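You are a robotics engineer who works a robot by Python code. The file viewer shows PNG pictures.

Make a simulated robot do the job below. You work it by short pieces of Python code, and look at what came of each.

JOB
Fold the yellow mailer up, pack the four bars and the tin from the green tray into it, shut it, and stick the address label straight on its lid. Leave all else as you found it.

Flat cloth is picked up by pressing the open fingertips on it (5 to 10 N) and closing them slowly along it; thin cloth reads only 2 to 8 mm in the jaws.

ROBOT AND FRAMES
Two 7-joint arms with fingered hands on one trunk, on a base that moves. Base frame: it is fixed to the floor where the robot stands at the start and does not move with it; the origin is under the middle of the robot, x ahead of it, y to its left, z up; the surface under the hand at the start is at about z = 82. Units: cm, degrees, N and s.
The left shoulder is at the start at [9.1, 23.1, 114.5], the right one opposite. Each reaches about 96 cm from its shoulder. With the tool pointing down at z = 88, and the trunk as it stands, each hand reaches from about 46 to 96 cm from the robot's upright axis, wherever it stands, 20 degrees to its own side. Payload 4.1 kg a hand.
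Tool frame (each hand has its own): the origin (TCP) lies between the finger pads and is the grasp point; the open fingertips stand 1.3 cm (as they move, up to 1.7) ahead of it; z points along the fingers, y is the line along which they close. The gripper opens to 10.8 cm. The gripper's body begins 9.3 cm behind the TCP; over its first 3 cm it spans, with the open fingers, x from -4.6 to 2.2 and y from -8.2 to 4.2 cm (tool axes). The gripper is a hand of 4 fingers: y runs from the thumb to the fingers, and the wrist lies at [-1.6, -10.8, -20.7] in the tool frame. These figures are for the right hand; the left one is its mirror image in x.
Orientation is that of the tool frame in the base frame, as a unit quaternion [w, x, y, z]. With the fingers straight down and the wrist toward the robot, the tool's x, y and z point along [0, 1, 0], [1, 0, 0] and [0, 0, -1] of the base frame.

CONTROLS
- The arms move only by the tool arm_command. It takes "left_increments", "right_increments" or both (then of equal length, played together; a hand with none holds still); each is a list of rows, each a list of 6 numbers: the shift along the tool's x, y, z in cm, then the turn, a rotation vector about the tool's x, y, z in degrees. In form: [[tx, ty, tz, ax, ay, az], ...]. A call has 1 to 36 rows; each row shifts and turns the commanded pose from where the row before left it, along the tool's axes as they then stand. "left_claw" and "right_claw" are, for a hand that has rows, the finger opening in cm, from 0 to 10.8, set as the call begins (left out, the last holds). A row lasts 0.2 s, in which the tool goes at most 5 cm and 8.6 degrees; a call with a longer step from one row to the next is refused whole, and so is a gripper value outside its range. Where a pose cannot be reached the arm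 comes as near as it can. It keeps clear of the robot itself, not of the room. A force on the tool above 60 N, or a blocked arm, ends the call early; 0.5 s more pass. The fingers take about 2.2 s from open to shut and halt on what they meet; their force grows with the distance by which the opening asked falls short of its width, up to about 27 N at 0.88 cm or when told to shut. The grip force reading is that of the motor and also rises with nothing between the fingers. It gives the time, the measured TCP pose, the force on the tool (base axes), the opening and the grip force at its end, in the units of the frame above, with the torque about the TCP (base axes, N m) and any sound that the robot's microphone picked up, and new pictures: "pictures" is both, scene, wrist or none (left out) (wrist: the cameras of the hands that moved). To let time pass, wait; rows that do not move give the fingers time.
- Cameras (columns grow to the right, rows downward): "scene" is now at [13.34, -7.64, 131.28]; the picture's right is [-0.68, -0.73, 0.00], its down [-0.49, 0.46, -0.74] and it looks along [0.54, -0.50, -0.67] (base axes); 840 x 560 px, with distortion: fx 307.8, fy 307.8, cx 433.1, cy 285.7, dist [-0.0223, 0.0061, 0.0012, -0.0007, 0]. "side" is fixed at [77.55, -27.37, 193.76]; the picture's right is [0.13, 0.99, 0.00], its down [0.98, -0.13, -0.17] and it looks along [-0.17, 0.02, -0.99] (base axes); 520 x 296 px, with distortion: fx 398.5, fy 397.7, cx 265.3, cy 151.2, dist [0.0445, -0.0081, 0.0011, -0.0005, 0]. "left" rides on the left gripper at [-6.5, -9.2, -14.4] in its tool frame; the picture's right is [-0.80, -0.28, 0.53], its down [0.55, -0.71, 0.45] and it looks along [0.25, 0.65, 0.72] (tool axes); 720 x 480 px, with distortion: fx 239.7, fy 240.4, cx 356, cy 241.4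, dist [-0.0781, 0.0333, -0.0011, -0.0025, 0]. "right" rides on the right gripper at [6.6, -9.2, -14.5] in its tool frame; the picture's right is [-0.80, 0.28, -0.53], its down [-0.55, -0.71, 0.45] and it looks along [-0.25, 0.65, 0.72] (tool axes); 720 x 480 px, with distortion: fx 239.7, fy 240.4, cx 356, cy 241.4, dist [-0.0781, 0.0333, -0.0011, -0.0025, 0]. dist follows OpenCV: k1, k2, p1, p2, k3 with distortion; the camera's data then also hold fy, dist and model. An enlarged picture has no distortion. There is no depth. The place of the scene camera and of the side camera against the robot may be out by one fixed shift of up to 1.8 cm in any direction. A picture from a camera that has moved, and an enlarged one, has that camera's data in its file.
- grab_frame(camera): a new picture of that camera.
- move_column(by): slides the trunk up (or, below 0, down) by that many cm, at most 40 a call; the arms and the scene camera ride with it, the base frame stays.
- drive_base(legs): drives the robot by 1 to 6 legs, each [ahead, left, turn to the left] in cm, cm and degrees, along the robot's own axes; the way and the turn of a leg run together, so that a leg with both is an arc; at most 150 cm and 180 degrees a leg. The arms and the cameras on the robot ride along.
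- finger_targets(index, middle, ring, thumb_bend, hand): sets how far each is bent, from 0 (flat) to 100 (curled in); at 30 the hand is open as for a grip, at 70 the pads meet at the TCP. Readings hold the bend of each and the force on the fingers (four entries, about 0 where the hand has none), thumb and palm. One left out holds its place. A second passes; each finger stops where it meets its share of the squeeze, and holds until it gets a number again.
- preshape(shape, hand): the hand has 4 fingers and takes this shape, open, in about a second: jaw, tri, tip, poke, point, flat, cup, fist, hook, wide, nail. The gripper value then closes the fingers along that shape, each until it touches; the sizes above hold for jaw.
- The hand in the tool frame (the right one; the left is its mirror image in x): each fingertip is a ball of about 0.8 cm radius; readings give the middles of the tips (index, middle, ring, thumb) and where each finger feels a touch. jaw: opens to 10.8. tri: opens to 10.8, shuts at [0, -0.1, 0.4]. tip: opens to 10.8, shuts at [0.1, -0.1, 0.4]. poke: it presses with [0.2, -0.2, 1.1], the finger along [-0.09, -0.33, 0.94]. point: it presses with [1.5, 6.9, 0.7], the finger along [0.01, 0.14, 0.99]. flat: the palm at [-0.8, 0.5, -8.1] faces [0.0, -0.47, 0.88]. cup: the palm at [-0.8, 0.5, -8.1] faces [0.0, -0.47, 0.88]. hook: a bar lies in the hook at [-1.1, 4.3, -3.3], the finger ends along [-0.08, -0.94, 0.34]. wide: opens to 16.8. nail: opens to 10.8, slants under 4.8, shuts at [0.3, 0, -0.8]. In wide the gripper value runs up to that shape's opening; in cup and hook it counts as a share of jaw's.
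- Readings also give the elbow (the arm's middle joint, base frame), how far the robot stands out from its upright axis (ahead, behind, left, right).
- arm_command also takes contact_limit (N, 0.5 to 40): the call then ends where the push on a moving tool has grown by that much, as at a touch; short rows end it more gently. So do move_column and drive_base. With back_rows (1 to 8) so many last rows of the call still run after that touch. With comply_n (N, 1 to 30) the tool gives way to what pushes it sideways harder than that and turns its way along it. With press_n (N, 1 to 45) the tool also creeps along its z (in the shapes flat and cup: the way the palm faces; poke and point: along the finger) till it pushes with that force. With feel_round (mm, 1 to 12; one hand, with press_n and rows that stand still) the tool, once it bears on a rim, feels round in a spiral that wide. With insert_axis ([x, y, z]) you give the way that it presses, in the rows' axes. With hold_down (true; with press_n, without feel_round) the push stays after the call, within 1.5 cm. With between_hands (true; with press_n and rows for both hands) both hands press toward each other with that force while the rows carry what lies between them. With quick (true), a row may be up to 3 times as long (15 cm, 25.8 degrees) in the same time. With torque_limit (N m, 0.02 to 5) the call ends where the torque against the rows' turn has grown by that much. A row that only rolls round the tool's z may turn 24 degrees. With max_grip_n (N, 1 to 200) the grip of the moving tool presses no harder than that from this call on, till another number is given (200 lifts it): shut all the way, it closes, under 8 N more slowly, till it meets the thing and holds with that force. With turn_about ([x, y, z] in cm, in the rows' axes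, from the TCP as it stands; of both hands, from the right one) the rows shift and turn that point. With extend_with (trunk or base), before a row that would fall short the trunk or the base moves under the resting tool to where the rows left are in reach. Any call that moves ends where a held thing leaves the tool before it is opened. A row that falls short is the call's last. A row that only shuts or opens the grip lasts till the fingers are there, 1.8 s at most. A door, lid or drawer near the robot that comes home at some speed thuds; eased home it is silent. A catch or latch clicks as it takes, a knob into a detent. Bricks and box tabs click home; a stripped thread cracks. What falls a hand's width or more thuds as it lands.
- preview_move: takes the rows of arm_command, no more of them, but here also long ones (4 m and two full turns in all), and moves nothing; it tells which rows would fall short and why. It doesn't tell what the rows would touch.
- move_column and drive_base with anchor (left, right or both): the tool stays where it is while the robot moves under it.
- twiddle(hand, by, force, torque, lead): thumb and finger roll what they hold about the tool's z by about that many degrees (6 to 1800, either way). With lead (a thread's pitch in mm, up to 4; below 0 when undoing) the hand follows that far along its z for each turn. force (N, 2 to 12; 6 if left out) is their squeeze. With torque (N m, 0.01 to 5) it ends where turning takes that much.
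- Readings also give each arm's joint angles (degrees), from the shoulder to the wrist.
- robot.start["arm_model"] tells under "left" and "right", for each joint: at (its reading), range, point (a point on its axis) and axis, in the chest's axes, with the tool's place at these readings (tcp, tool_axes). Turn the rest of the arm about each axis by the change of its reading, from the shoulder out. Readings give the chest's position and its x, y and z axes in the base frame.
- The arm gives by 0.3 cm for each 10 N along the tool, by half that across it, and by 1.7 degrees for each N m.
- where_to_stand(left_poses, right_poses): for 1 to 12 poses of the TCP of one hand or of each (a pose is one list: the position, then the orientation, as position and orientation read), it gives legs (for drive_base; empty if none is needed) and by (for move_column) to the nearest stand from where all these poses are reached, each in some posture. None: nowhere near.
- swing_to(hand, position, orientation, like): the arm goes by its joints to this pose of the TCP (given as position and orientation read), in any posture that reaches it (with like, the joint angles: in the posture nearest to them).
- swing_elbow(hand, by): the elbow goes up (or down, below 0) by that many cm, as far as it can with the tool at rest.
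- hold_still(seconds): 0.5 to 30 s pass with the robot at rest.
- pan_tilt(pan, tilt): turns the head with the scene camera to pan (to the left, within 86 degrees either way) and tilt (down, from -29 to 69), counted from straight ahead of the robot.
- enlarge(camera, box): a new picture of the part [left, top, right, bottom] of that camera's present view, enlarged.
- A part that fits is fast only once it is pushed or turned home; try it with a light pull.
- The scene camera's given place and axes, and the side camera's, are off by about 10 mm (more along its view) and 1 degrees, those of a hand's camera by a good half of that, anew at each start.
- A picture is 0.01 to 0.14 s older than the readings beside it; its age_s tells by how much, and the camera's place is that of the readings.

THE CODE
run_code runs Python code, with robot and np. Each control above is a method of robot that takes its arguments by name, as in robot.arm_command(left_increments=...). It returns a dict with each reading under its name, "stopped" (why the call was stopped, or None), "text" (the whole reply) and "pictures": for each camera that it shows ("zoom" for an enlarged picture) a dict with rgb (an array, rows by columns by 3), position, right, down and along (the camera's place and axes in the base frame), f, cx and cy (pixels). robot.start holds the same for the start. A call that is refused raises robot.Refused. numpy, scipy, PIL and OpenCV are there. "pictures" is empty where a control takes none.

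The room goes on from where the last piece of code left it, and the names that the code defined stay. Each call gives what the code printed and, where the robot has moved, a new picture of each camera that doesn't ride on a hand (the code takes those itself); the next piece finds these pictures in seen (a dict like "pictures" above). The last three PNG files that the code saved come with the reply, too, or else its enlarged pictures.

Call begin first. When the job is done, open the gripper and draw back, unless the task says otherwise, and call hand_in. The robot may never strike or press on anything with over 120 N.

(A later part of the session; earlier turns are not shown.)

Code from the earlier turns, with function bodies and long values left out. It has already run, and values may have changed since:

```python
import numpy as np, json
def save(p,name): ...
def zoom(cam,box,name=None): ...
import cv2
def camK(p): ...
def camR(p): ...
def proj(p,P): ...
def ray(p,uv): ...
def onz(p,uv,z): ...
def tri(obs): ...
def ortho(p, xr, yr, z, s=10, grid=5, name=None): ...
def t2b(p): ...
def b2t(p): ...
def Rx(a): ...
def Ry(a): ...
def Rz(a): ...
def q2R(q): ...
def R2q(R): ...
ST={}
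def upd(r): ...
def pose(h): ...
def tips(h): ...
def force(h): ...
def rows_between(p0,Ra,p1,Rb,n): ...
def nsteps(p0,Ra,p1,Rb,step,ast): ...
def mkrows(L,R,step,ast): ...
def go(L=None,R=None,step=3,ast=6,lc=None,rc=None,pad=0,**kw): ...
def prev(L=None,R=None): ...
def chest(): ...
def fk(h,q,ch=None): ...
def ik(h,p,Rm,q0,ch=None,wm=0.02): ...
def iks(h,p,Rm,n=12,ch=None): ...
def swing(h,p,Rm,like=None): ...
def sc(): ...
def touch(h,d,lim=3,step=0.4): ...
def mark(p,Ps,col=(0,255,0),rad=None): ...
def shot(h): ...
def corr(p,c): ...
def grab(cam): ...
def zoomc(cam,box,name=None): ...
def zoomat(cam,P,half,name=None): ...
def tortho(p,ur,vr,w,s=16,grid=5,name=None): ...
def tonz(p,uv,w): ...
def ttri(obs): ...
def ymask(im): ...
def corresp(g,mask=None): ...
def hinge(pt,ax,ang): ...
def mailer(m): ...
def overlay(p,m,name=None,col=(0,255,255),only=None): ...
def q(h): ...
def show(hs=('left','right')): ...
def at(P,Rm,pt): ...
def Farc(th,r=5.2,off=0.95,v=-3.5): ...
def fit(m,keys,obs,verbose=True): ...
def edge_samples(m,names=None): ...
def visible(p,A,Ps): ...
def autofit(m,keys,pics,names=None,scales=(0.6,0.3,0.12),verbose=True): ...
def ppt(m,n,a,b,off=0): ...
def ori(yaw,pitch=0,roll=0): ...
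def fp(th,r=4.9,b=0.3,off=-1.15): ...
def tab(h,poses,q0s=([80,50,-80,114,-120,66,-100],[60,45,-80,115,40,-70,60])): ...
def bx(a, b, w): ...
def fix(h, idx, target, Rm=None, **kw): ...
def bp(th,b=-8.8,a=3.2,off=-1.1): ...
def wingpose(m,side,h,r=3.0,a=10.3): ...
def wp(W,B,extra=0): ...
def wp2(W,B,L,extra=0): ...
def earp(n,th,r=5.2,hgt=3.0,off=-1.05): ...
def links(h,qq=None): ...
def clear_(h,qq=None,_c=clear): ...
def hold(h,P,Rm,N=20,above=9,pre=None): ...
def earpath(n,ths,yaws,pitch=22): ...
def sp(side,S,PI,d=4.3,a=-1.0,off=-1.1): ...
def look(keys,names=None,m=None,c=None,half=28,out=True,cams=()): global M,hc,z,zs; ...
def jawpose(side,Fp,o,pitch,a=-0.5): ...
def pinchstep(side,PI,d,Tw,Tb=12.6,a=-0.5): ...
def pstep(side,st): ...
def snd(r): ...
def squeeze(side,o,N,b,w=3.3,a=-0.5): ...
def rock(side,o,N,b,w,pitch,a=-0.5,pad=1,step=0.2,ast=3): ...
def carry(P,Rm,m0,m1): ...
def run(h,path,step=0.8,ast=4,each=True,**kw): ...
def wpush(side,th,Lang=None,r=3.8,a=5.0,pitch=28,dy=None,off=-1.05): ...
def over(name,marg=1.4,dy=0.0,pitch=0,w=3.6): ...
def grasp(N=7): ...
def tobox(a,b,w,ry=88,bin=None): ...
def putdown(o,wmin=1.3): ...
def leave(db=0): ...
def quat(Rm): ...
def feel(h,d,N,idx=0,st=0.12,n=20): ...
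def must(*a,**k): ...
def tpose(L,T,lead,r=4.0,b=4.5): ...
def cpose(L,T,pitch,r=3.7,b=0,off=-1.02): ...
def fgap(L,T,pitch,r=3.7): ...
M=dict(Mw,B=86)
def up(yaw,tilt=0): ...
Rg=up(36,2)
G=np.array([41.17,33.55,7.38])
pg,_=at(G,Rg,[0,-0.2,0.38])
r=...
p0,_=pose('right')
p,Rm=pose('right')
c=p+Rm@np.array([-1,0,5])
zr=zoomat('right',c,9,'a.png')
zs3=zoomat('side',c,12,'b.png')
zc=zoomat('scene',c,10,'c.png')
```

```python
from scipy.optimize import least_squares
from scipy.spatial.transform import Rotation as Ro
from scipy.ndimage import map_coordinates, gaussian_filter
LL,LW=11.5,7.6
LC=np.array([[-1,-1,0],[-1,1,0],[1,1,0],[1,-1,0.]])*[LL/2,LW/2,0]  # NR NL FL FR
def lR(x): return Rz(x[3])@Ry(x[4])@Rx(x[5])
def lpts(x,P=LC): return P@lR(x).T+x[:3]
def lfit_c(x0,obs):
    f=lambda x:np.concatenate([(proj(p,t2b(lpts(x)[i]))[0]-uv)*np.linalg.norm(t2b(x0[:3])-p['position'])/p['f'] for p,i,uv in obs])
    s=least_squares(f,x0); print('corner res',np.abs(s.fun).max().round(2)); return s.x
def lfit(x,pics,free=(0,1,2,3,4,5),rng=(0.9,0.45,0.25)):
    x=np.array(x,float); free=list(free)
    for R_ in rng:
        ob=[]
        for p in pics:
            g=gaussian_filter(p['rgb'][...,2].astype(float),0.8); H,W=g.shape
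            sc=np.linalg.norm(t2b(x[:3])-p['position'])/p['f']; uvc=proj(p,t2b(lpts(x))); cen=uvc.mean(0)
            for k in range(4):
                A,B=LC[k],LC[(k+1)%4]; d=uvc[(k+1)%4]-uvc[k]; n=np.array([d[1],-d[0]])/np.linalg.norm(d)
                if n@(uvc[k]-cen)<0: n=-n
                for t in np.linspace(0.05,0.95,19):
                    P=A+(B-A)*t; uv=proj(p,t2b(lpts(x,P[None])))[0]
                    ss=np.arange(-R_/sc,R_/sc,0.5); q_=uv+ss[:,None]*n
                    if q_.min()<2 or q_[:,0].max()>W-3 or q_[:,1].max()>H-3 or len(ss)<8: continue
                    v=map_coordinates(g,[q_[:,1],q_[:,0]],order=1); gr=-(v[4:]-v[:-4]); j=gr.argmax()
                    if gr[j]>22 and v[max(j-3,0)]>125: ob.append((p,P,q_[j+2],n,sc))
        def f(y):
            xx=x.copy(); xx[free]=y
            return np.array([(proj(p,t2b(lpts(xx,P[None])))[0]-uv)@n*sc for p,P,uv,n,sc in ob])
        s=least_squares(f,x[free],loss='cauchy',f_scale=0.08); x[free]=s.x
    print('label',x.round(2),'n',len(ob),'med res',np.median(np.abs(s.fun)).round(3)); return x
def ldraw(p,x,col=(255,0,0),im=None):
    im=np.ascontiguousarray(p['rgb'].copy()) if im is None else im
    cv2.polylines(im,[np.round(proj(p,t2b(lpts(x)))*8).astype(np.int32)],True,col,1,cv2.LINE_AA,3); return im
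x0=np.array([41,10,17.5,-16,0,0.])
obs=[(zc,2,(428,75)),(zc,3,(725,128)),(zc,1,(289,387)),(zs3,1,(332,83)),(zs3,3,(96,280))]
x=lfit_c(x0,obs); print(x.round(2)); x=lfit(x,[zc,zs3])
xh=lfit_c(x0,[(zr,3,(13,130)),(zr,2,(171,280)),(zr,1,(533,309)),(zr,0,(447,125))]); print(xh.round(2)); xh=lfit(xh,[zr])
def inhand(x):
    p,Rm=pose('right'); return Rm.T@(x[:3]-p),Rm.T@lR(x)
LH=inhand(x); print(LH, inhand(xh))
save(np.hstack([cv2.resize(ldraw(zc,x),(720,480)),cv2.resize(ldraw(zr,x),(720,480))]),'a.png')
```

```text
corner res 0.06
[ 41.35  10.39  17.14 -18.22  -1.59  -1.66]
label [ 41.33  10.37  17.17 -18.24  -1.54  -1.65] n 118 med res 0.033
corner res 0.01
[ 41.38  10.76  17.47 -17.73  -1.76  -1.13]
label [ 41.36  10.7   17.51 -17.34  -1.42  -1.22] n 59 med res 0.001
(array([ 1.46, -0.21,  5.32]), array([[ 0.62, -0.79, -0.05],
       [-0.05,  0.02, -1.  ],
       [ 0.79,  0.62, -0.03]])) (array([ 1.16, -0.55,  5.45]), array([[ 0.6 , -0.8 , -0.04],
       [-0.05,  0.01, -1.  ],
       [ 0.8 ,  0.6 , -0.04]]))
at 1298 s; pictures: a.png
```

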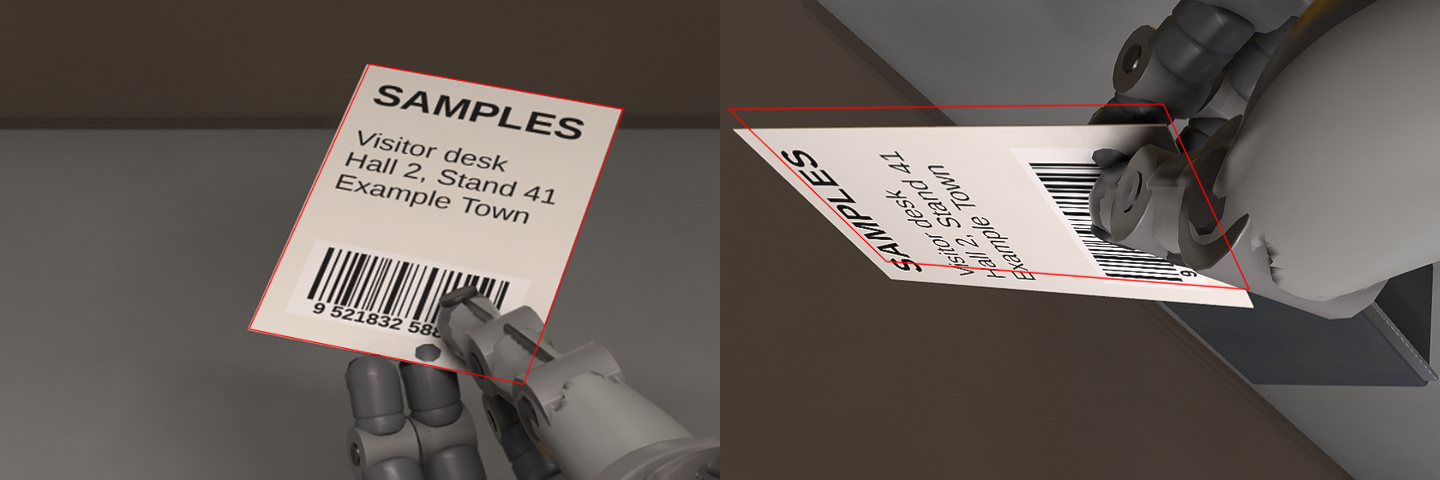

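```python
r=upd(robot.drive_base(legs=[[-14,0,0],[0,-22,0]])); print(r['stopped'],chest()[0]); show()
upd(robot.preshape(shape='tip',hand='left'))
look(['u','v','yaw','L'],names=['F','L','Sr','Pr','Pl'],half=20,out=True)
LIDW=7.12
def lplace(tau,h,afar=5.95,b=-2.0,dyaw=0):
    Rl=Rz(M['yaw']+dyaw)@Ry(tau); far=bx(afar,b,LIDW+h); c=far-Rl@np.array([LL/2,0,0])
    Rm=Rl@LH[1].T; return c-Rm@LH[0],Rm
print(lplace(23,0))
print(prev(R=[lplace(15,9),lplace(23,3),lplace(23,0)]))
for ry in (-90,-70):
    Rp=ori(M['yaw']+ry); Pp=bx(4.9,-2,8.8)
    print(prev(L=[(np.array([10,12,28.]),ori(-70,10)),(Pp+[0,0,10],Rp),(Pp,Rp)]))
```

```text
None [-47.31  -7.14  51.32]
L p [ 0.99 32.5  37.88] z [ 0.74 -0.2  -0.64] y [ 0.62 -0.17  0.77] F [0.19 0.12 0.  ] open 0.02 ff [0.0, 0.0, 0.0, 0.1, 0.0, 0.1] q [-31, 63, 12, 138, -4, -14, 66]
R p [ 21.83 -12.11  16.96] z [ 0.94  0.34 -0.03] y [-0.03 -0.01 -1.  ] F [ 0.67 -0.64 -0.2 ] open 0.0 ff [4.0, 1.9, 0.0, 0.1, 6.0, 0.0] q [53, 40, -85, 106, 3, -57, -93]
  >> right_touch: [[0.85, -0.26, 0.37], [-1.09, -0.06, 0.19], -, [0.05, -0.15, 0.35]]
{'u': 18.39, 'v': -7.99, 'yaw': -39.42, 'L': 92.99}
(array([12.66, -8.62, 11.38]), array([[-0.08, -0.33,  0.94],
       [-0.96,  0.29,  0.02],
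       [-0.28, -0.9 , -0.34]]))
every row is in reach
right fingertips at the last pose, as now bent (base frame): [[41.9, -65.3, 92.6], [42.1, -63.6, 93.1], [42.2, -62.0, 94.1], [42.3, -65.1, 94.0]]
left hand would fall short: row 9 (row 9: the arm is stretched; short by 5.0 cm and 0.0 degrees; the last pose is in reach with the trunk moved by -10.0 cm; with extend_with the robot looks for a place from which the rows are in reach)
left fingertips at the last pose, as now bent (base frame): [[45.3, -73.8, 90.5], [50.6, -69.9, 96.0], [52.0, -70.9, 96.9], [54.4, -65.7, 90.7]]
every row is in reach
left fingertips at the last pose, as now bent (base frame): [[47.0, -75.0, 90.5], [50.7, -69.5, 96.0], [52.3, -70.0, 96.9], [52.8, -64.3, 90.7]]
at 1305 s; pictures: scene, side, a.png, b.png
```

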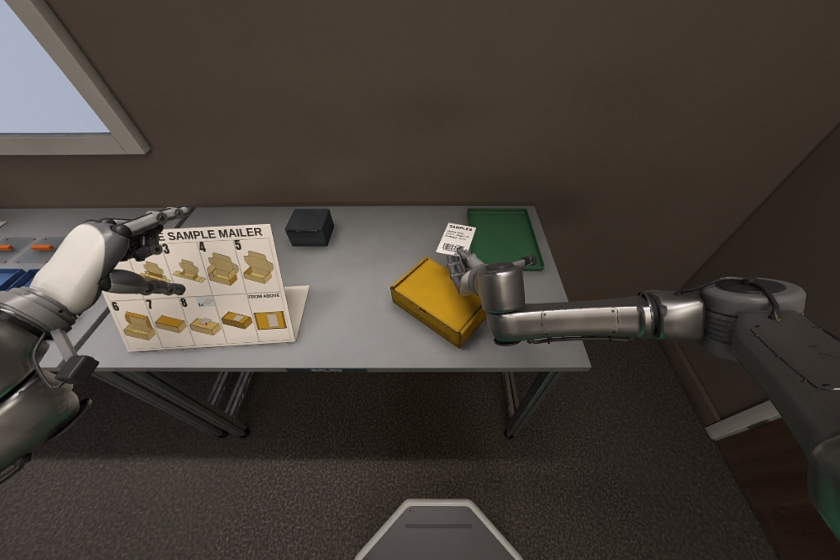

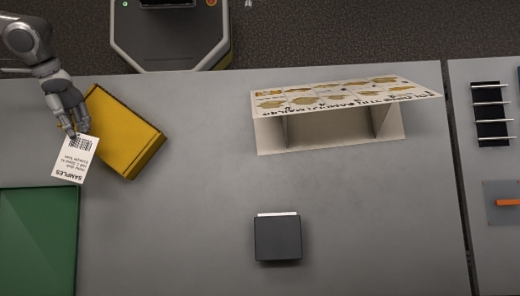

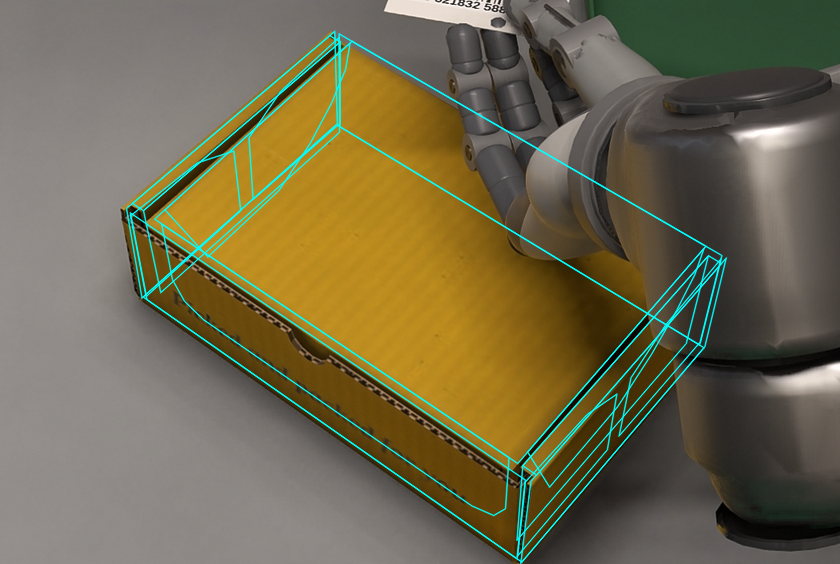

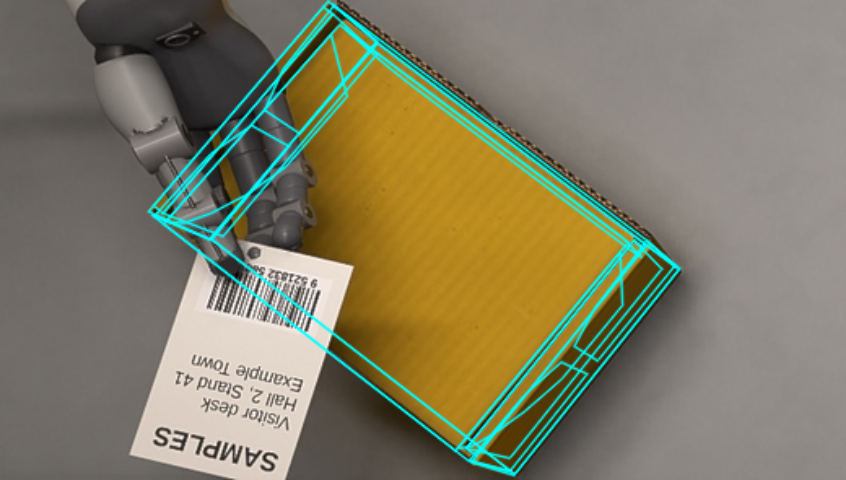

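```python
must('right',[lplace(12,10)],step=1.5,ast=3)
r=upd(robot.move_column(by=-7,anchor='right')); print(r['stopped'])
must('right',[lplace(22,3)],step=1.2,ast=3); show('right')
def lpred():
    p,Rm=pose('right'); Rl=Rm@LH[1]; e=Ro.from_matrix(Rl).as_euler('ZYX',degrees=True); return np.r_[p+Rm@LH[0],e]
x=lpred(); print(x.round(2))
zc=zoomat('scene',bx(0,0,8),17); zs3=zoomat('side',bx(0,0,8),24); zr=zoomat('right',x[:3],9)
x=lfit(x,[zc,zs3]); xh=lfit(x+[0,0.3,0.3,0,0,0],[zr],rng=(0.9,0.6,0.3))
def bortho(p,w,name=None,s=28,ar=(-10,10),br=(-14,14)):
    A,B=np.meshgrid(np.arange(ar[1],ar[0],-1/s),np.arange(br[1],br[0],-1/s),indexing='ij')
    P=np.stack([A,B,0*A],-1).reshape(-1,3)@Rz(M['yaw']).T+[M['u'],M['v'],w]
    uv=proj(p,t2b(P)).reshape(A.shape+(2,)).astype(np.float32); im=cv2.remap(p['rgb'],uv[...,0],uv[...,1],cv2.INTER_CUBIC)
    for a in range(ar[0],ar[1]+1,2):
        y=int((ar[1]-a)*s); cv2.line(im,(0,y),(8,y),(0,255,255),1); cv2.putText(im,str(a),(10,y+4),0,0.4,(0,255,255),1)
    for b in range(br[0],br[1]+1,2):
        xx=int((br[1]-b)*s); cv2.line(im,(xx,0),(xx,8),(0,255,255),1); cv2.putText(im,str(b),(xx-5,20),0,0.4,(0,255,255),1)
    if name: save(im,name)
    return im
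bortho(zs3,7.0,'a.png'); save(ldraw(zc,x),'b.png'); save(ldraw(zr,xh),'c.png')
```

```text
[12.16 -8.37 19.47] F [-0.55  0.45 -0.3 ] [3.9, 1.6, 0.1, 0.0, 5.7, 0.0] clear (24.5, 40.2)
None
  [12.69 -8.45 14.19] F [ 0.23 -0.28  0.9 ] [3.7, 1.7, 0.1, 0.0, 5.6, 0.1] clear (19.7, 39.6)
R p [12.69 -8.45 14.19] z [ 0.95  0.02 -0.32] y [-0.32  0.28 -0.91] F [ 0.23 -0.28  0.9 ] open 0.0 ff [3.7, 1.7, 0.1, 0.0, 5.6, 0.1] q [51, 31, -72, 122, 22, -88, -78]
  >> right_touch: [[0.79, -0.2, 0.48], [-0.98, -0.05, 0.28], -, [0.08, -0.22, 0.41]]
[ 17.68  -9.82  12.26 -39.65  21.92  -0.07]
label [ 17.68  -9.64  12.45 -37.79  22.18   0.31] n 89 med res 0.01
label [ 18.94  -8.43  11.56 -34.03  23.7    6.21] n 59 med res 0.026
at 1314 s; pictures: scene, side, a.png, b.png, c.png
```

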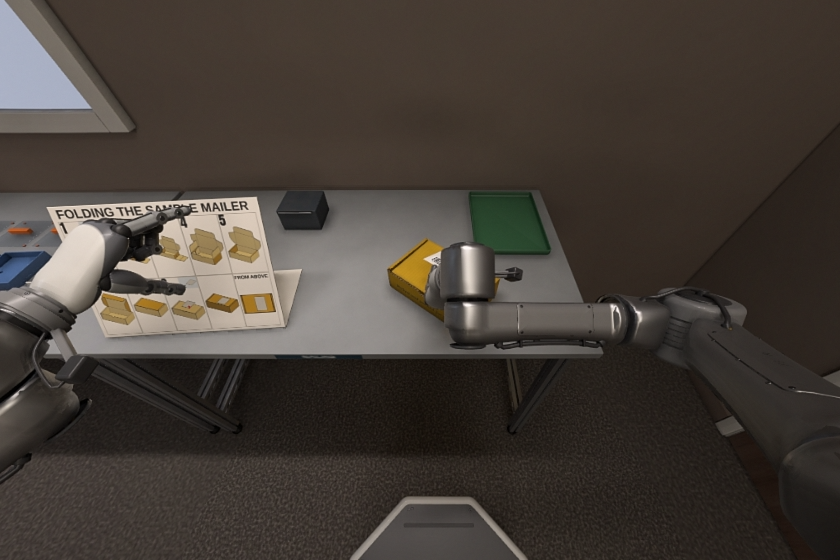

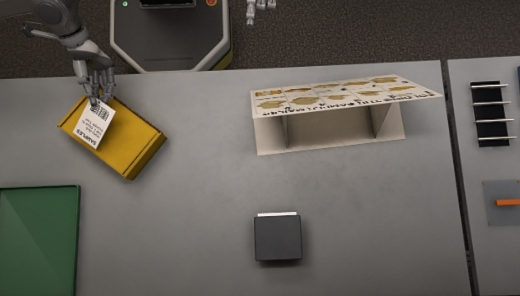

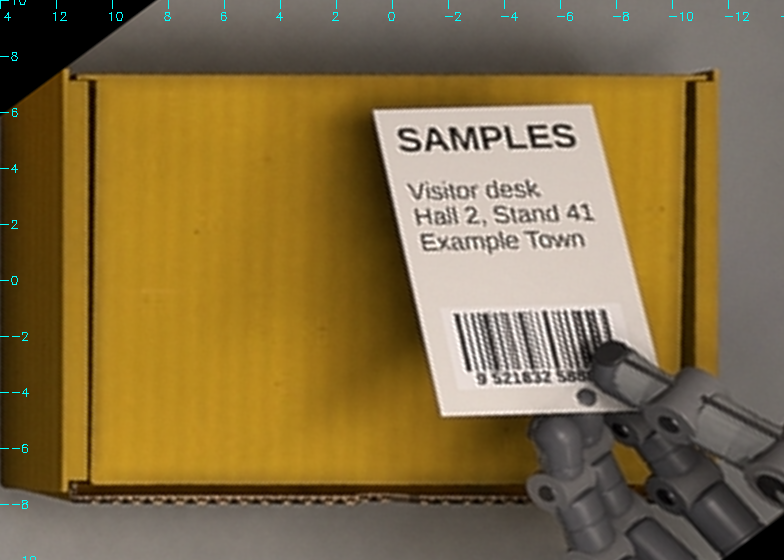

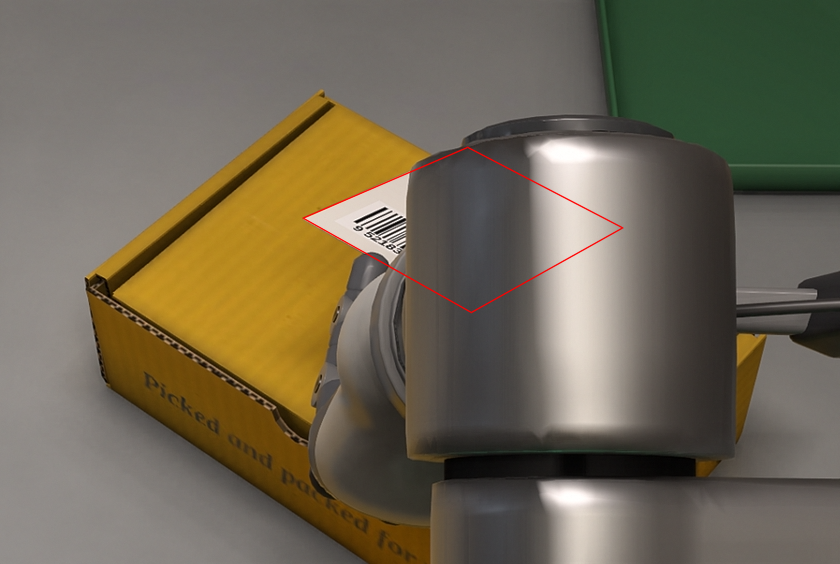

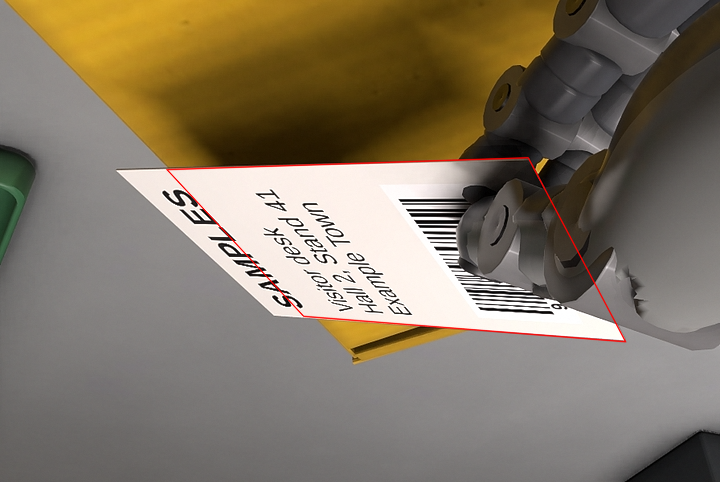

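```python
M.update(yaw=-39.5); LH=inhand(x)
Rp=ori(M['yaw']-88); Pp=bx(4.85,-2,8.8)
print(prev(L=[(np.array([8,16,27.]),ori(-60,20)),(np.array([18,2,21.]),ori(-105,5)),(Pp+[0,0,8],Rp),(Pp,Rp)]))
go(L=(None,None),lc=3.4,pad=1)
must('left',[(np.array([8,16,27.]),ori(-60,20)),(np.array([18,2,21.]),ori(-105,5))],step=2.5); show('left')
must('right',[lplace(23,1.0,afar=5.85)],step=0.6,ast=2)
must('left',[(Pp+[0,0,5],Rp)],step=2); show()
x=lpred(); print(x.round(2))
zc=zoomat('scene',bx(0,0,8),17); zs3=zoomat('side',bx(0,0,8),24); zl=zoomat('left',bx(0,-2,8),11)
x=lfit(x,[zc,zs3,zl]); bortho(zs3,7.0,'a.png'); save(ldraw(zl,x),'b.png'); save(ldraw(zoomat('right',x[:3],9),x),'c.png'); print(lpts(x))
```

```text
every row is in reach
left fingertips at the last pose, as now bent (base frame): [[45.4, -73.9, 90.5], [50.5, -69.8, 95.9], [52.0, -70.8, 96.8], [54.2, -65.5, 90.6]]
  [ 8.02 15.93 26.95] F [ 0.42 -0.16 -0.3 ] [0.0, 0.0, 0.1, 0.0, 0.0, 0.0] clear (31.9, 18.8)
  [17.96  2.   21.11] F [-0.22  0.18 -0.6 ] [0.0, 0.0, 0.0, 0.0, 0.1, 0.0] clear (31.1, 9.9)
L p [17.96  2.   21.11] z [-0.03 -0.09 -1.  ] y [-0.26 -0.96  0.1 ] F [-0.22  0.18 -0.6 ] open 3.43 ff [0.0, 0.0, 0.0, 0.0, 0.1, 0.0] q [95, 47, -117, 72, -11, 56, 78]
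  >> right_touch: [[0.79, -0.17, 0.29], [-1.01, -0.16, 0.31], -, [0.11, -0.27, 0.4]]
  [12.69 -8.6  12.14] F [0.38 0.24 0.3 ] [3.4, 1.8, 0.2, 0.0, 5.2, 0.0] clear (18.4, 38.8)
  [ 21.22 -12.83  13.75] F [-0.57  0.65  0.  ] [0.0, 0.1, 0.1, 0.0, 0.0, 0.0] clear (25.4, 22.6)
L p [ 21.22 -12.83  13.75] z [ 0.    0.01 -1.  ] y [-0.61 -0.79 -0.01] F [-0.57  0.65  0.  ] open 3.43 ff [0.0, 0.1, 0.1, 0.0, 0.0, 0.0] q [89, 11, -123, 25, -8, 81, 65]
R p [12.7  -8.74 12.14] z [ 0.94 -0.   -0.34] y [-0.32  0.3  -0.9 ] F [ 0.21 -1.08  0.2 ] open 0.0 ff [3.8, 1.5, 0.3, 0.1, 5.4, 0.0] q [50, 30, -72, 120, 21, -88, -76]
  >> right_touch: [[0.76, -0.22, 0.35], [-1.01, -0.11, 0.29], -, [0.06, -0.23, 0.38]]
[ 17.63 -10.04  10.3  -39.28  23.28   0.23]
label [ 17.27  -9.98  10.74 -39.89  23.91   1.52] n 86 med res 0.02
[[ 10.77  -9.49  12.98]
 [ 15.71  -3.72  13.16]
 [ 23.77 -10.46   8.5 ]
 [ 18.84 -16.24   8.32]]
at 1330 s; pictures: scene, side, a.png, b.png, c.png
```

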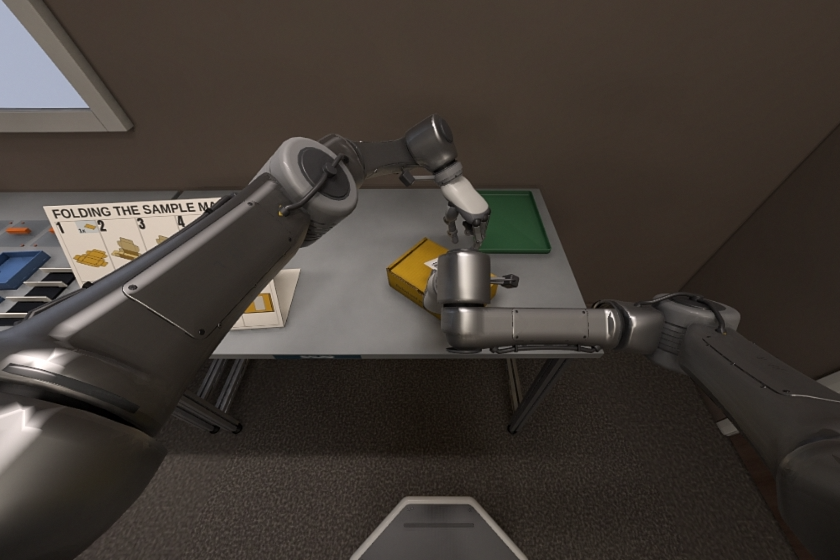

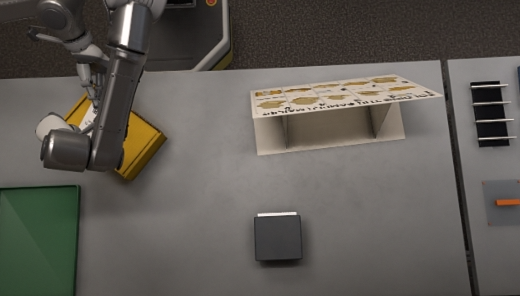

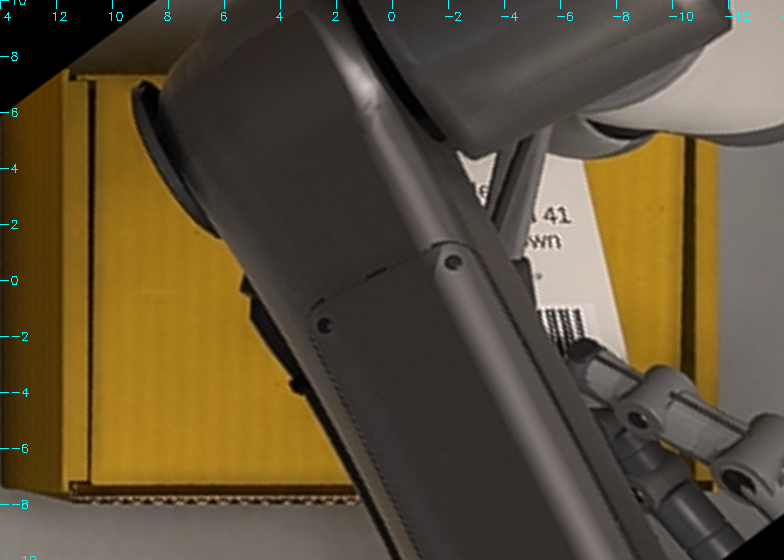

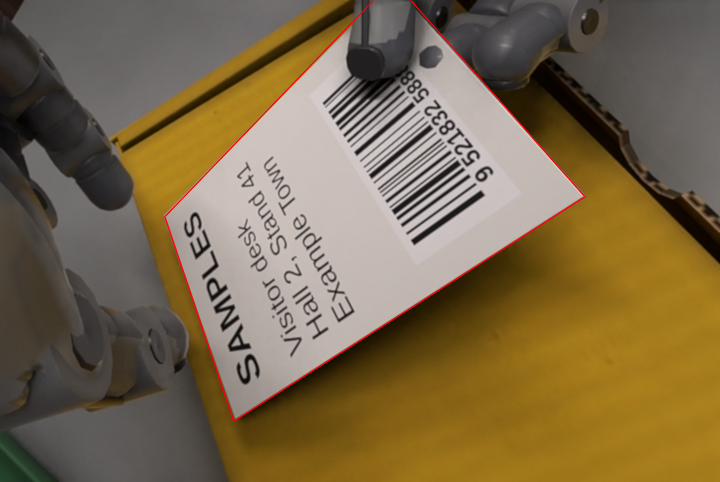

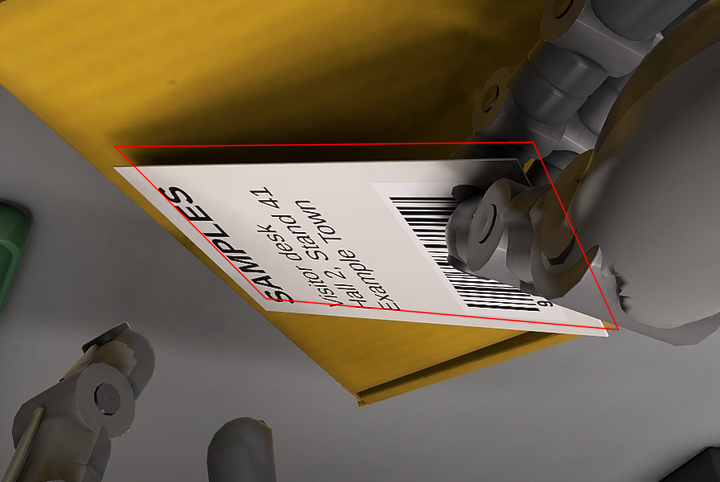

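```python
e1,e2=tonz(zl,(114,140),7.05)[0],tonz(zl,(230,478),7.05)[0]; d=e2-e1; print('lid back edge yaw',np.degrees(np.arctan2(d[1],d[0]))-90)
tb=lambda P:(np.array(P)-[M['u'],M['v'],0])@Rz(M['yaw'])
print(tb(e1),tb(e2)); xl=lfit(x,[zl]); print(tb(lpts(xl)))
for h in (0.5,0.1):
    go(R=lplace(23.5,h,afar=5.85),step=0.2,ast=1,pad=3); print(pose('right')[0],ST.get('right_mean force'),ST['right_finger forces'])
zl=zoomat('left',bx(1,-2,8),11); xl=lfit(xl-[0,0,0.9,0,0,0],[zl]); print(tb(lpts(xl))); save(ldraw(zl,xl),'a.png')
zr=zoomat('right',bx(-1,-5,8),10,'b.png')
```

```text
lid back edge yaw -39.348008824611036
[  7.07 -11.77   7.05] [7.03 2.65 7.05]
label [ 17.21 -10.04  10.54 -39.62  22.98   0.62] n 68 med res 0.006
[[-4.92 -6.12 12.75]
 [-4.88  1.48 12.83]
 [ 5.71  1.46  8.34]
 [ 5.66 -6.14  8.26]]
[12.65 -8.44 11.67] [-0.16, 0.02, -0.19] [3.8, 1.6, 0.3, 0.1, 5.5, 0.1]
[12.8  -8.54 11.46] [0.24, -0.17, -0.38] [3.7, 1.7, 0.2, 0.0, 5.5, 0.0]
label [ 17.24 -10.05   9.9  -39.66  23.13   0.28] n 68 med res 0.003
[[-4.88 -6.1  12.15]
 [-4.84  1.5  12.18]
 [ 5.73  1.47  7.66]
 [ 5.69 -6.13  7.63]]
at 1334 s; pictures: scene, side, a.png, b.png
```

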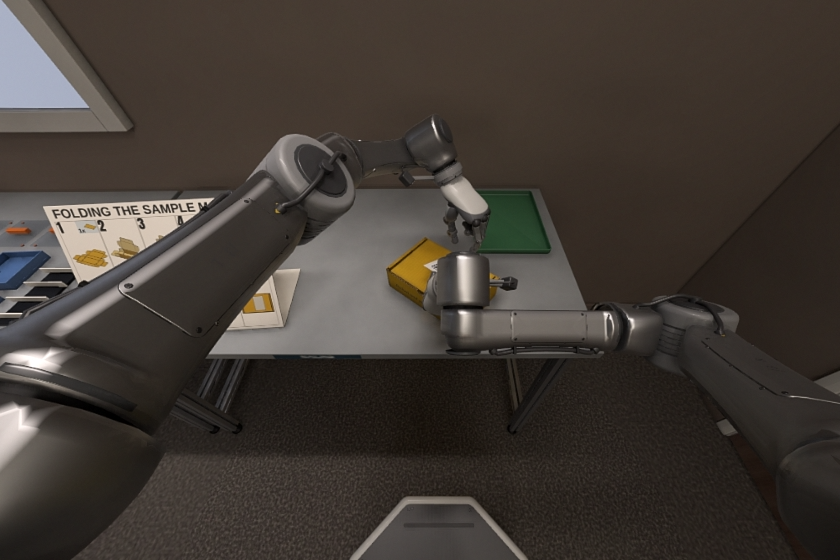

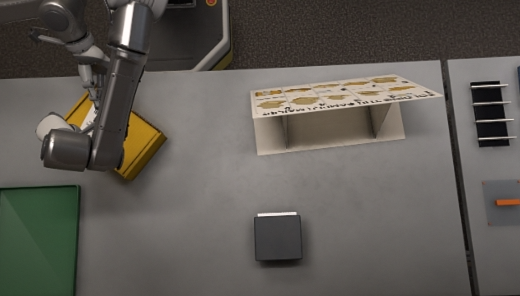

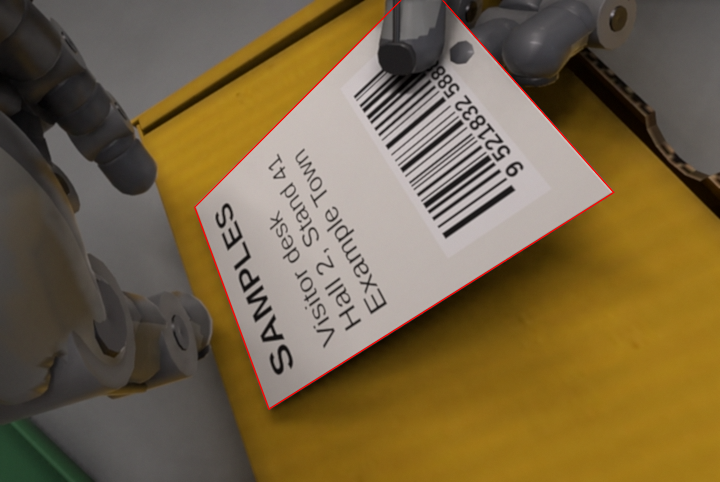

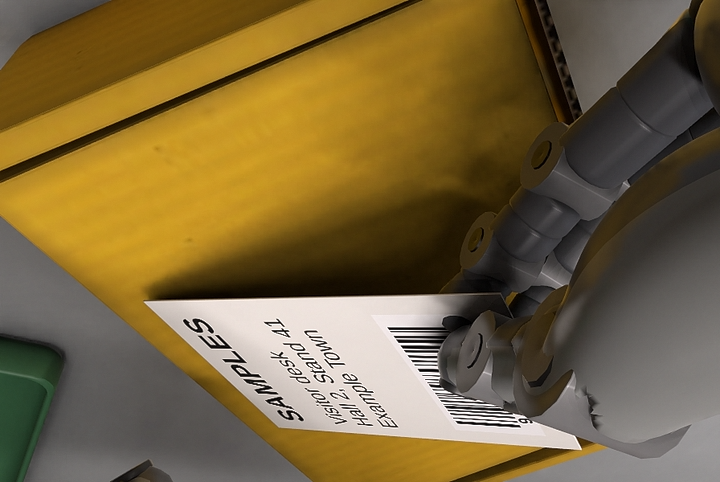

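```python
go(R=lplace(23.5,-0.35,afar=5.75),step=0.12,ast=1,pad=3); print(pose('right')[0],ST.get('right_mean force'),ST['right_finger forces'],snd(ST))
zl=zoomat('left',bx(1,-2,8),11); xl=lfit(xl-[0,0,0.4,0,0,0],[zl]); print(tb(lpts(xl))); save(ldraw(zl,xl),'a.png')
Pp=bx(4.75,-2.2,9.6)
must('left',[(Pp,Rp)],step=0.8); print(tb(tips('left')),ST['left_fingertips'])
zl=zoomat('left',bx(3,-2,8),9,'b.png'); zr=zoomat('right',bx(3,-3,8),8,'c.png')
```

```text
[12.54 -8.52 11.2 ] [0.19, 0.07, -0.19] [3.7, 1.8, 0.3, 0.0, 5.5, 0.0] []
label [ 17.04 -10.07   9.44 -39.62  23.12   0.26] n 70 med res 0.008
[[-5.03 -6.25 11.68]
 [-5.    1.35 11.72]
 [ 5.58  1.33  7.2 ]
 [ 5.55 -6.27  7.17]]
  [ 20.54 -12.66   9.44] F [-0.59 -0.16  0.1 ] [0.0, 0.0, 0.1, 0.0, 0.0, 0.1] clear (21.1, 21.6)
[[ 4.79 -4.76  8.99]
 [ 5.64 -1.8  14.56]
 [ 7.27 -1.48 15.43]
 [ 4.78  0.33  9.1 ]] [[0.07, 2.52, 0.46], [1.02, -0.39, -5.12], [2.66, -0.65, -5.99], [0.24, -2.56, 0.33]]
at 1338 s; pictures: scene, side, a.png, b.png, c.png
```

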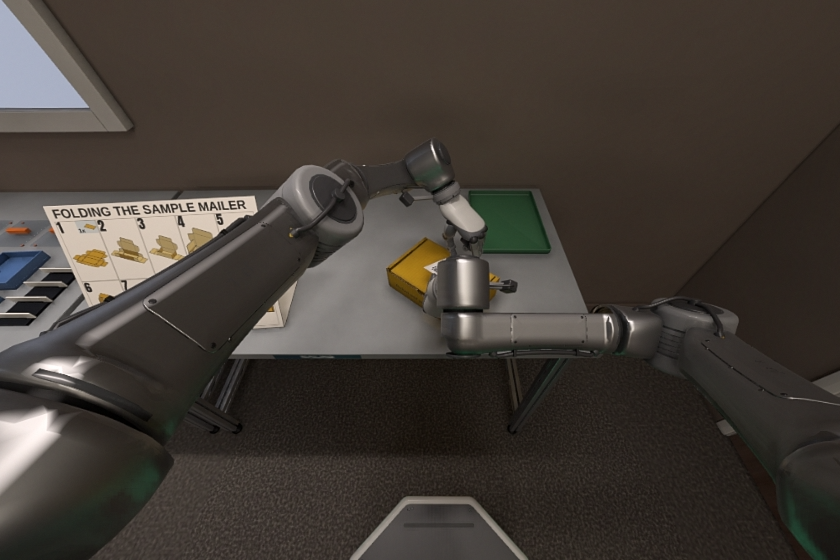

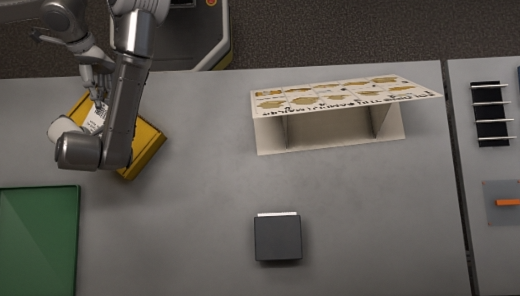

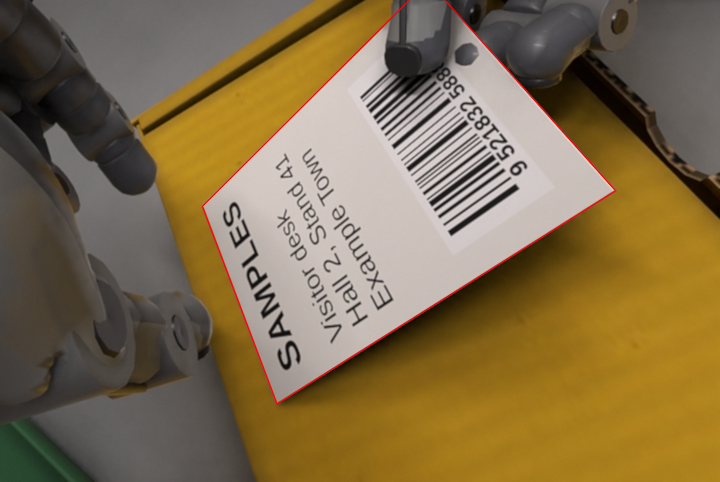

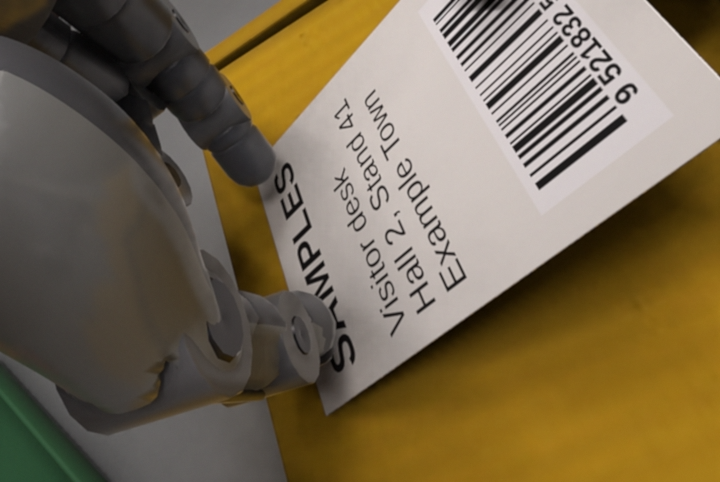

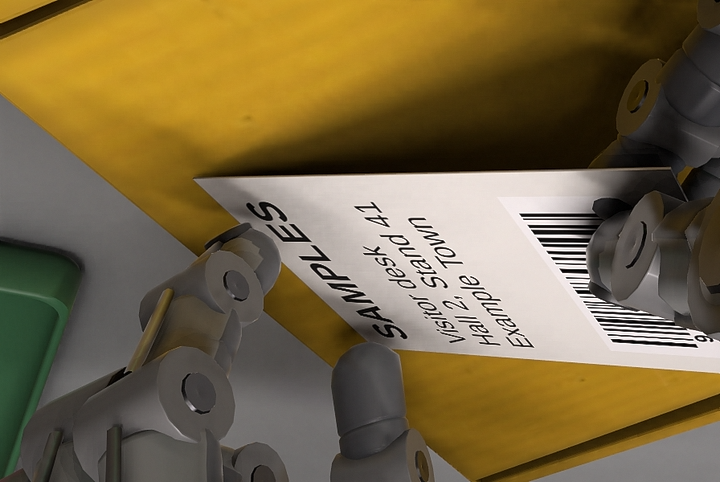

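```python
p,Rm_=feel('left',[0,0,-1],0.8,st=0.13,n=12)
r=go(L=(None,None),pad=5,press_n=3,hold_down=True); show(); print(tb(tips('left')),snd(r))
zl=zoomat('left',bx(1,-2,8),11); xl=lfit(xl,[zl]); print(tb(lpts(xl))); save(ldraw(zl,xl),'a.png'); zr=zoomat('right',bx(1,-3,8),9,'b.png')
```

```text
feel 5 [ 19.05 -14.8    8.43] [0.0, 0.2, 0.0, 0.0, 2.6, 0.0] [ 0.03 -1.3   2.4 ]
L p [ 20.49 -12.84   8.79] z [-0.   -0.01 -1.  ] y [-0.61 -0.79  0.01] F [-0.16 -1.42  3.1 ] open 3.19 ff [0.0, 0.0, 0.0, 0.0, 2.8, 0.0] q [83, 8, -124, 20, -8, 81, 62]
R p [12.5  -8.52 11.22] z [ 0.94 -0.01 -0.34] y [-0.32  0.3  -0.9 ] F [-0.32  1.17 -0.3 ] open 0.0 ff [3.5, 2.1, 0.7, 0.1, 5.7, 0.0] q [49, 30, -73, 120, 20, -87, -76]
  >> left_mean force: [0.72, -0.25, 2.32]
  >> left_still pressing with: 3
  >> left_touch: [-, -, -, [-0.27, -2.61, 1.29]]
  >> right_mean force: [-0.24, 0.17, -0.1]
  >> right_touch: [[0.8, -0.25, 0.32], [-1.08, -0.15, 0.28], [-2.46, 0.0, 0.74], [0.13, -0.18, 0.26]]
[[ 4.78 -4.87  8.45]
 [ 5.53 -1.76 14.02]
 [ 7.32 -1.63 14.78]
 [ 4.67 -0.06  8.48]] []
label [ 17.11  -9.96   9.64 -39.25  22.78   1.11] n 45 med res 0.004
[[-5.05 -6.16 11.8 ]
 [-5.02  1.44 11.93]
 [ 5.58  1.49  7.48]
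 [ 5.56 -6.11  7.34]]
at 1344 s; pictures: scene, side, a.png, b.png
```

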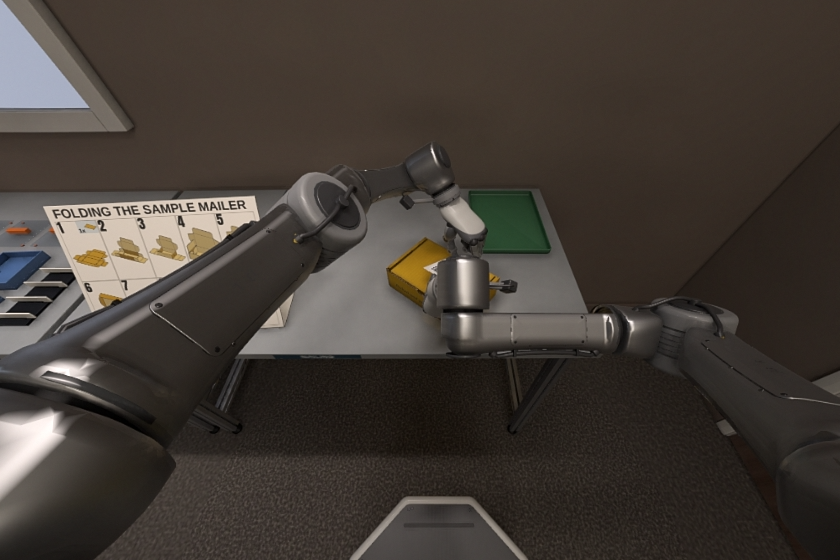

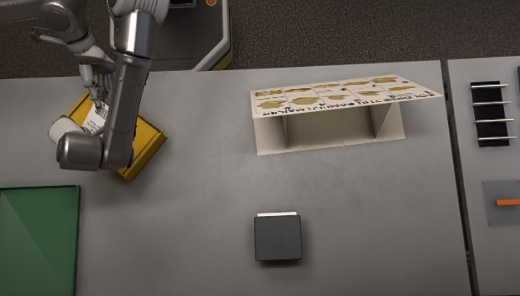

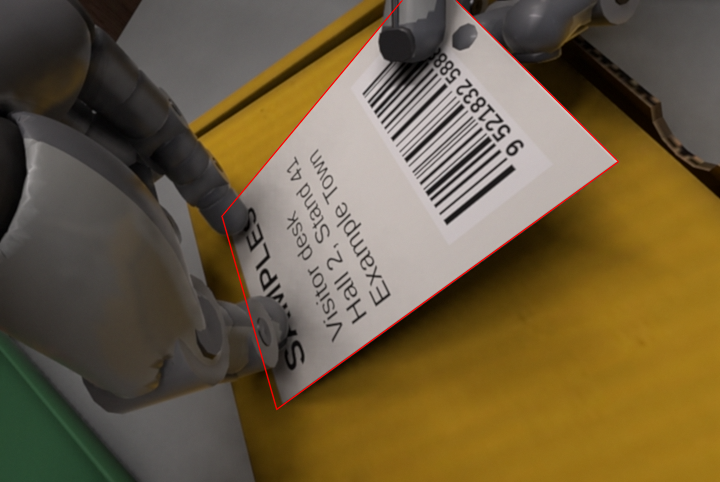

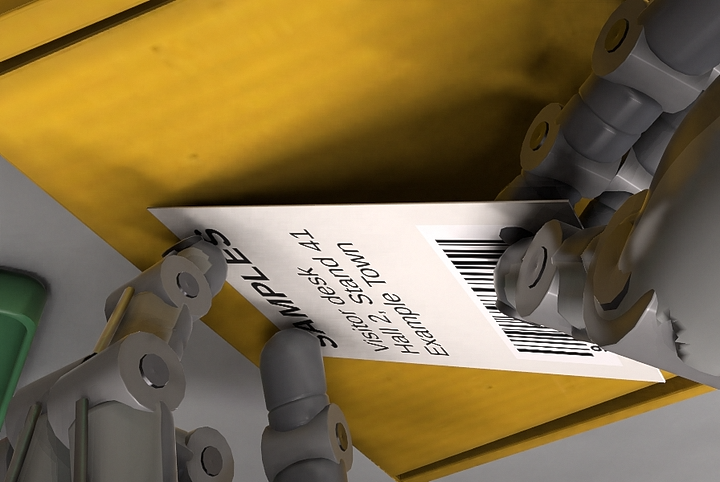

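```python
THL=np.array(ST['left_fingertips'][3]); Rp2=ori(M['yaw']-88,-2.2)
go(L=at(tips('left')[3],Rp2,THL),step=0.2,ast=1,pad=2); print(ST['left_finger forces'])
r=go(L=(None,None),pad=5,press_n=4,hold_down=True); print(ST['left_finger forces'],force('left'))
print(ST['right_bend'])
r=upd(robot.finger_targets(thumb_bend=55,hand='right')); show()
zl=zoomat('left',bx(1,-2,8),11); xl=lfit(xl,[zl]); print(tb(lpts(xl))); save(ldraw(zl,xl),'a.png'); zr=zoomat('right',bx(-1,-3,9),9,'b.png')
```

```text
[7.3, 0.0, 0.0, 0.1, 0.0, 0.1]
[5.8, 0.0, 0.0, 0.0, 0.1, 0.0] [ 1.13 -1.29  5.  ]
[71.0, 71.0, 71.0, 70.0]
L p [ 20.5  -12.85   8.92] z [ 0.02  0.03 -1.  ] y [-0.61 -0.79 -0.04] F [0.2  1.02 2.4 ] open 3.57 ff [3.1, 0.0, 0.0, 0.0, 0.0, 0.1] q [85, 10, -124, 25, -10, 77, 64]
R p [12.4  -8.4  11.14] z [ 0.94 -0.01 -0.34] y [-0.32  0.3  -0.9 ] F [-1.04 -0.61 -0.3 ] open 1.83 ff [0.1, 0.0, 0.1, 0.0, 0.0, 0.0] q [49, 30, -73, 120, 20, -87, -76]
  >> left_mean force: [0.88, -1.8, 3.88]
  >> left_still pressing with: 4
  >> left_touch: [[-0.28, 2.61, 1.23], -, -, -]
  >> right_mean force: [-0.53, 0.41, -0.13]
label [ 17.31  -9.68   9.7  -40.13  24.04   1.29] n 41 med res 0.003
[[-5.09 -5.73 11.96]
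 [-4.94  1.86 12.12]
 [ 5.57  1.75  7.43]
 [ 5.41 -5.85  7.28]]
at 1349 s; pictures: scene, side, a.png, b.png
```

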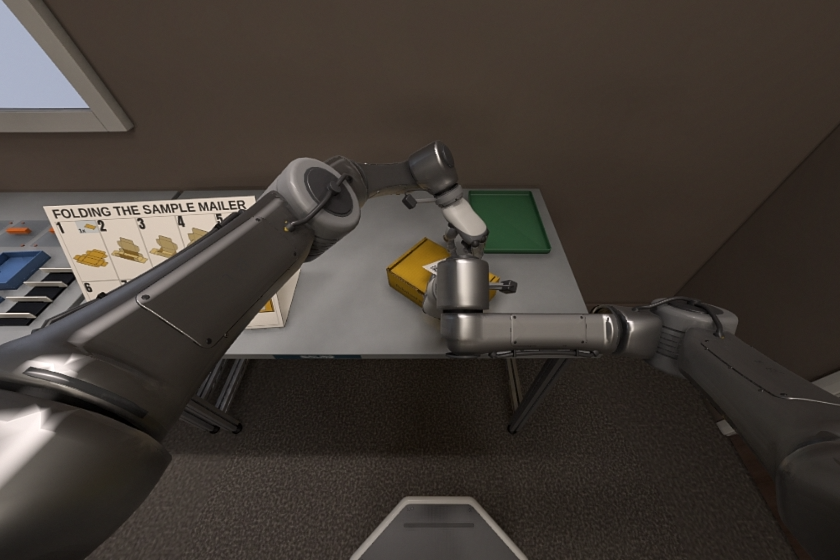

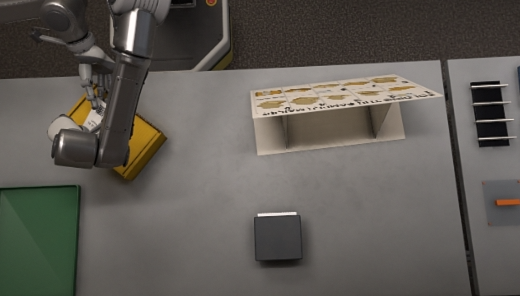

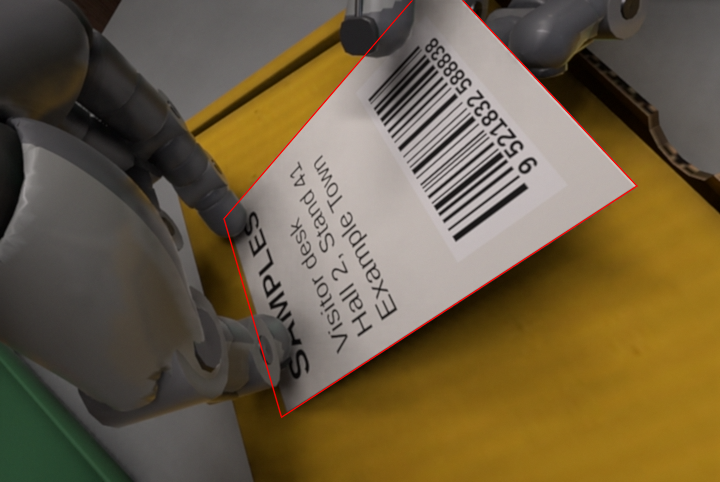

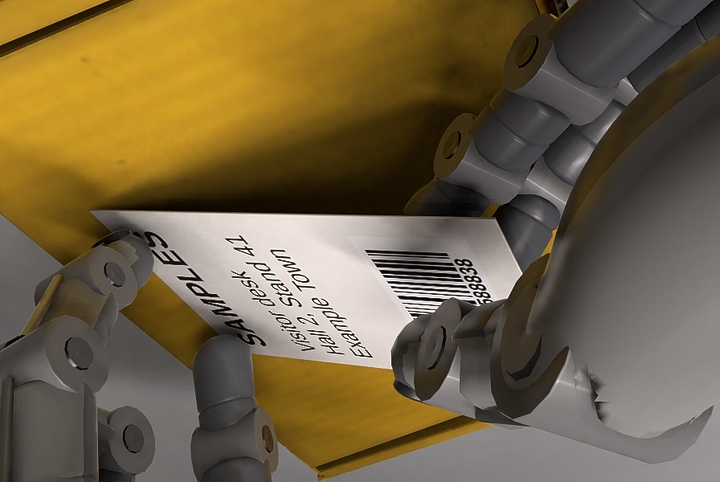

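```python
IXL=np.array(ST['left_fingertips'][0]); Rp3=ori(M['yaw']-88,-0.9)
go(L=at(tips('left')[0],Rp3,IXL),step=0.2,ast=0.6,pad=2); print(ST['left_finger forces'])
r=go(L=(None,None),pad=5,press_n=5,hold_down=True); print(ST['left_finger forces'],force('left'))
zl=zoomat('left',bx(1,-2,8),13); xl=lfit(xl,[zl]); print(tb(lpts(xl))); save(ldraw(zl,xl),'a.png')
zs3=zoomat('side',bx(0,0,8),24); bortho(zs3,7.0,'b.png'); zr=zoomat('right',bx(1,-3,8),13,'c.png')
```

```text
[2.3, 0.0, 0.0, 0.0, 1.3, 0.0]
[4.0, 0.1, 0.1, 0.0, 0.1, 0.0] [ 0.73 -0.23  3.3 ]
label [ 17.11  -9.72   9.55 -40.63  24.36  -0.59] n 51 med res 0.001
[[-5.18 -5.85 11.96]
 [-5.06  1.75 11.89]
 [ 5.41  1.55  7.15]
 [ 5.29 -6.05  7.22]]
at 1352 s; pictures: scene, side, a.png, b.png, c.png
```

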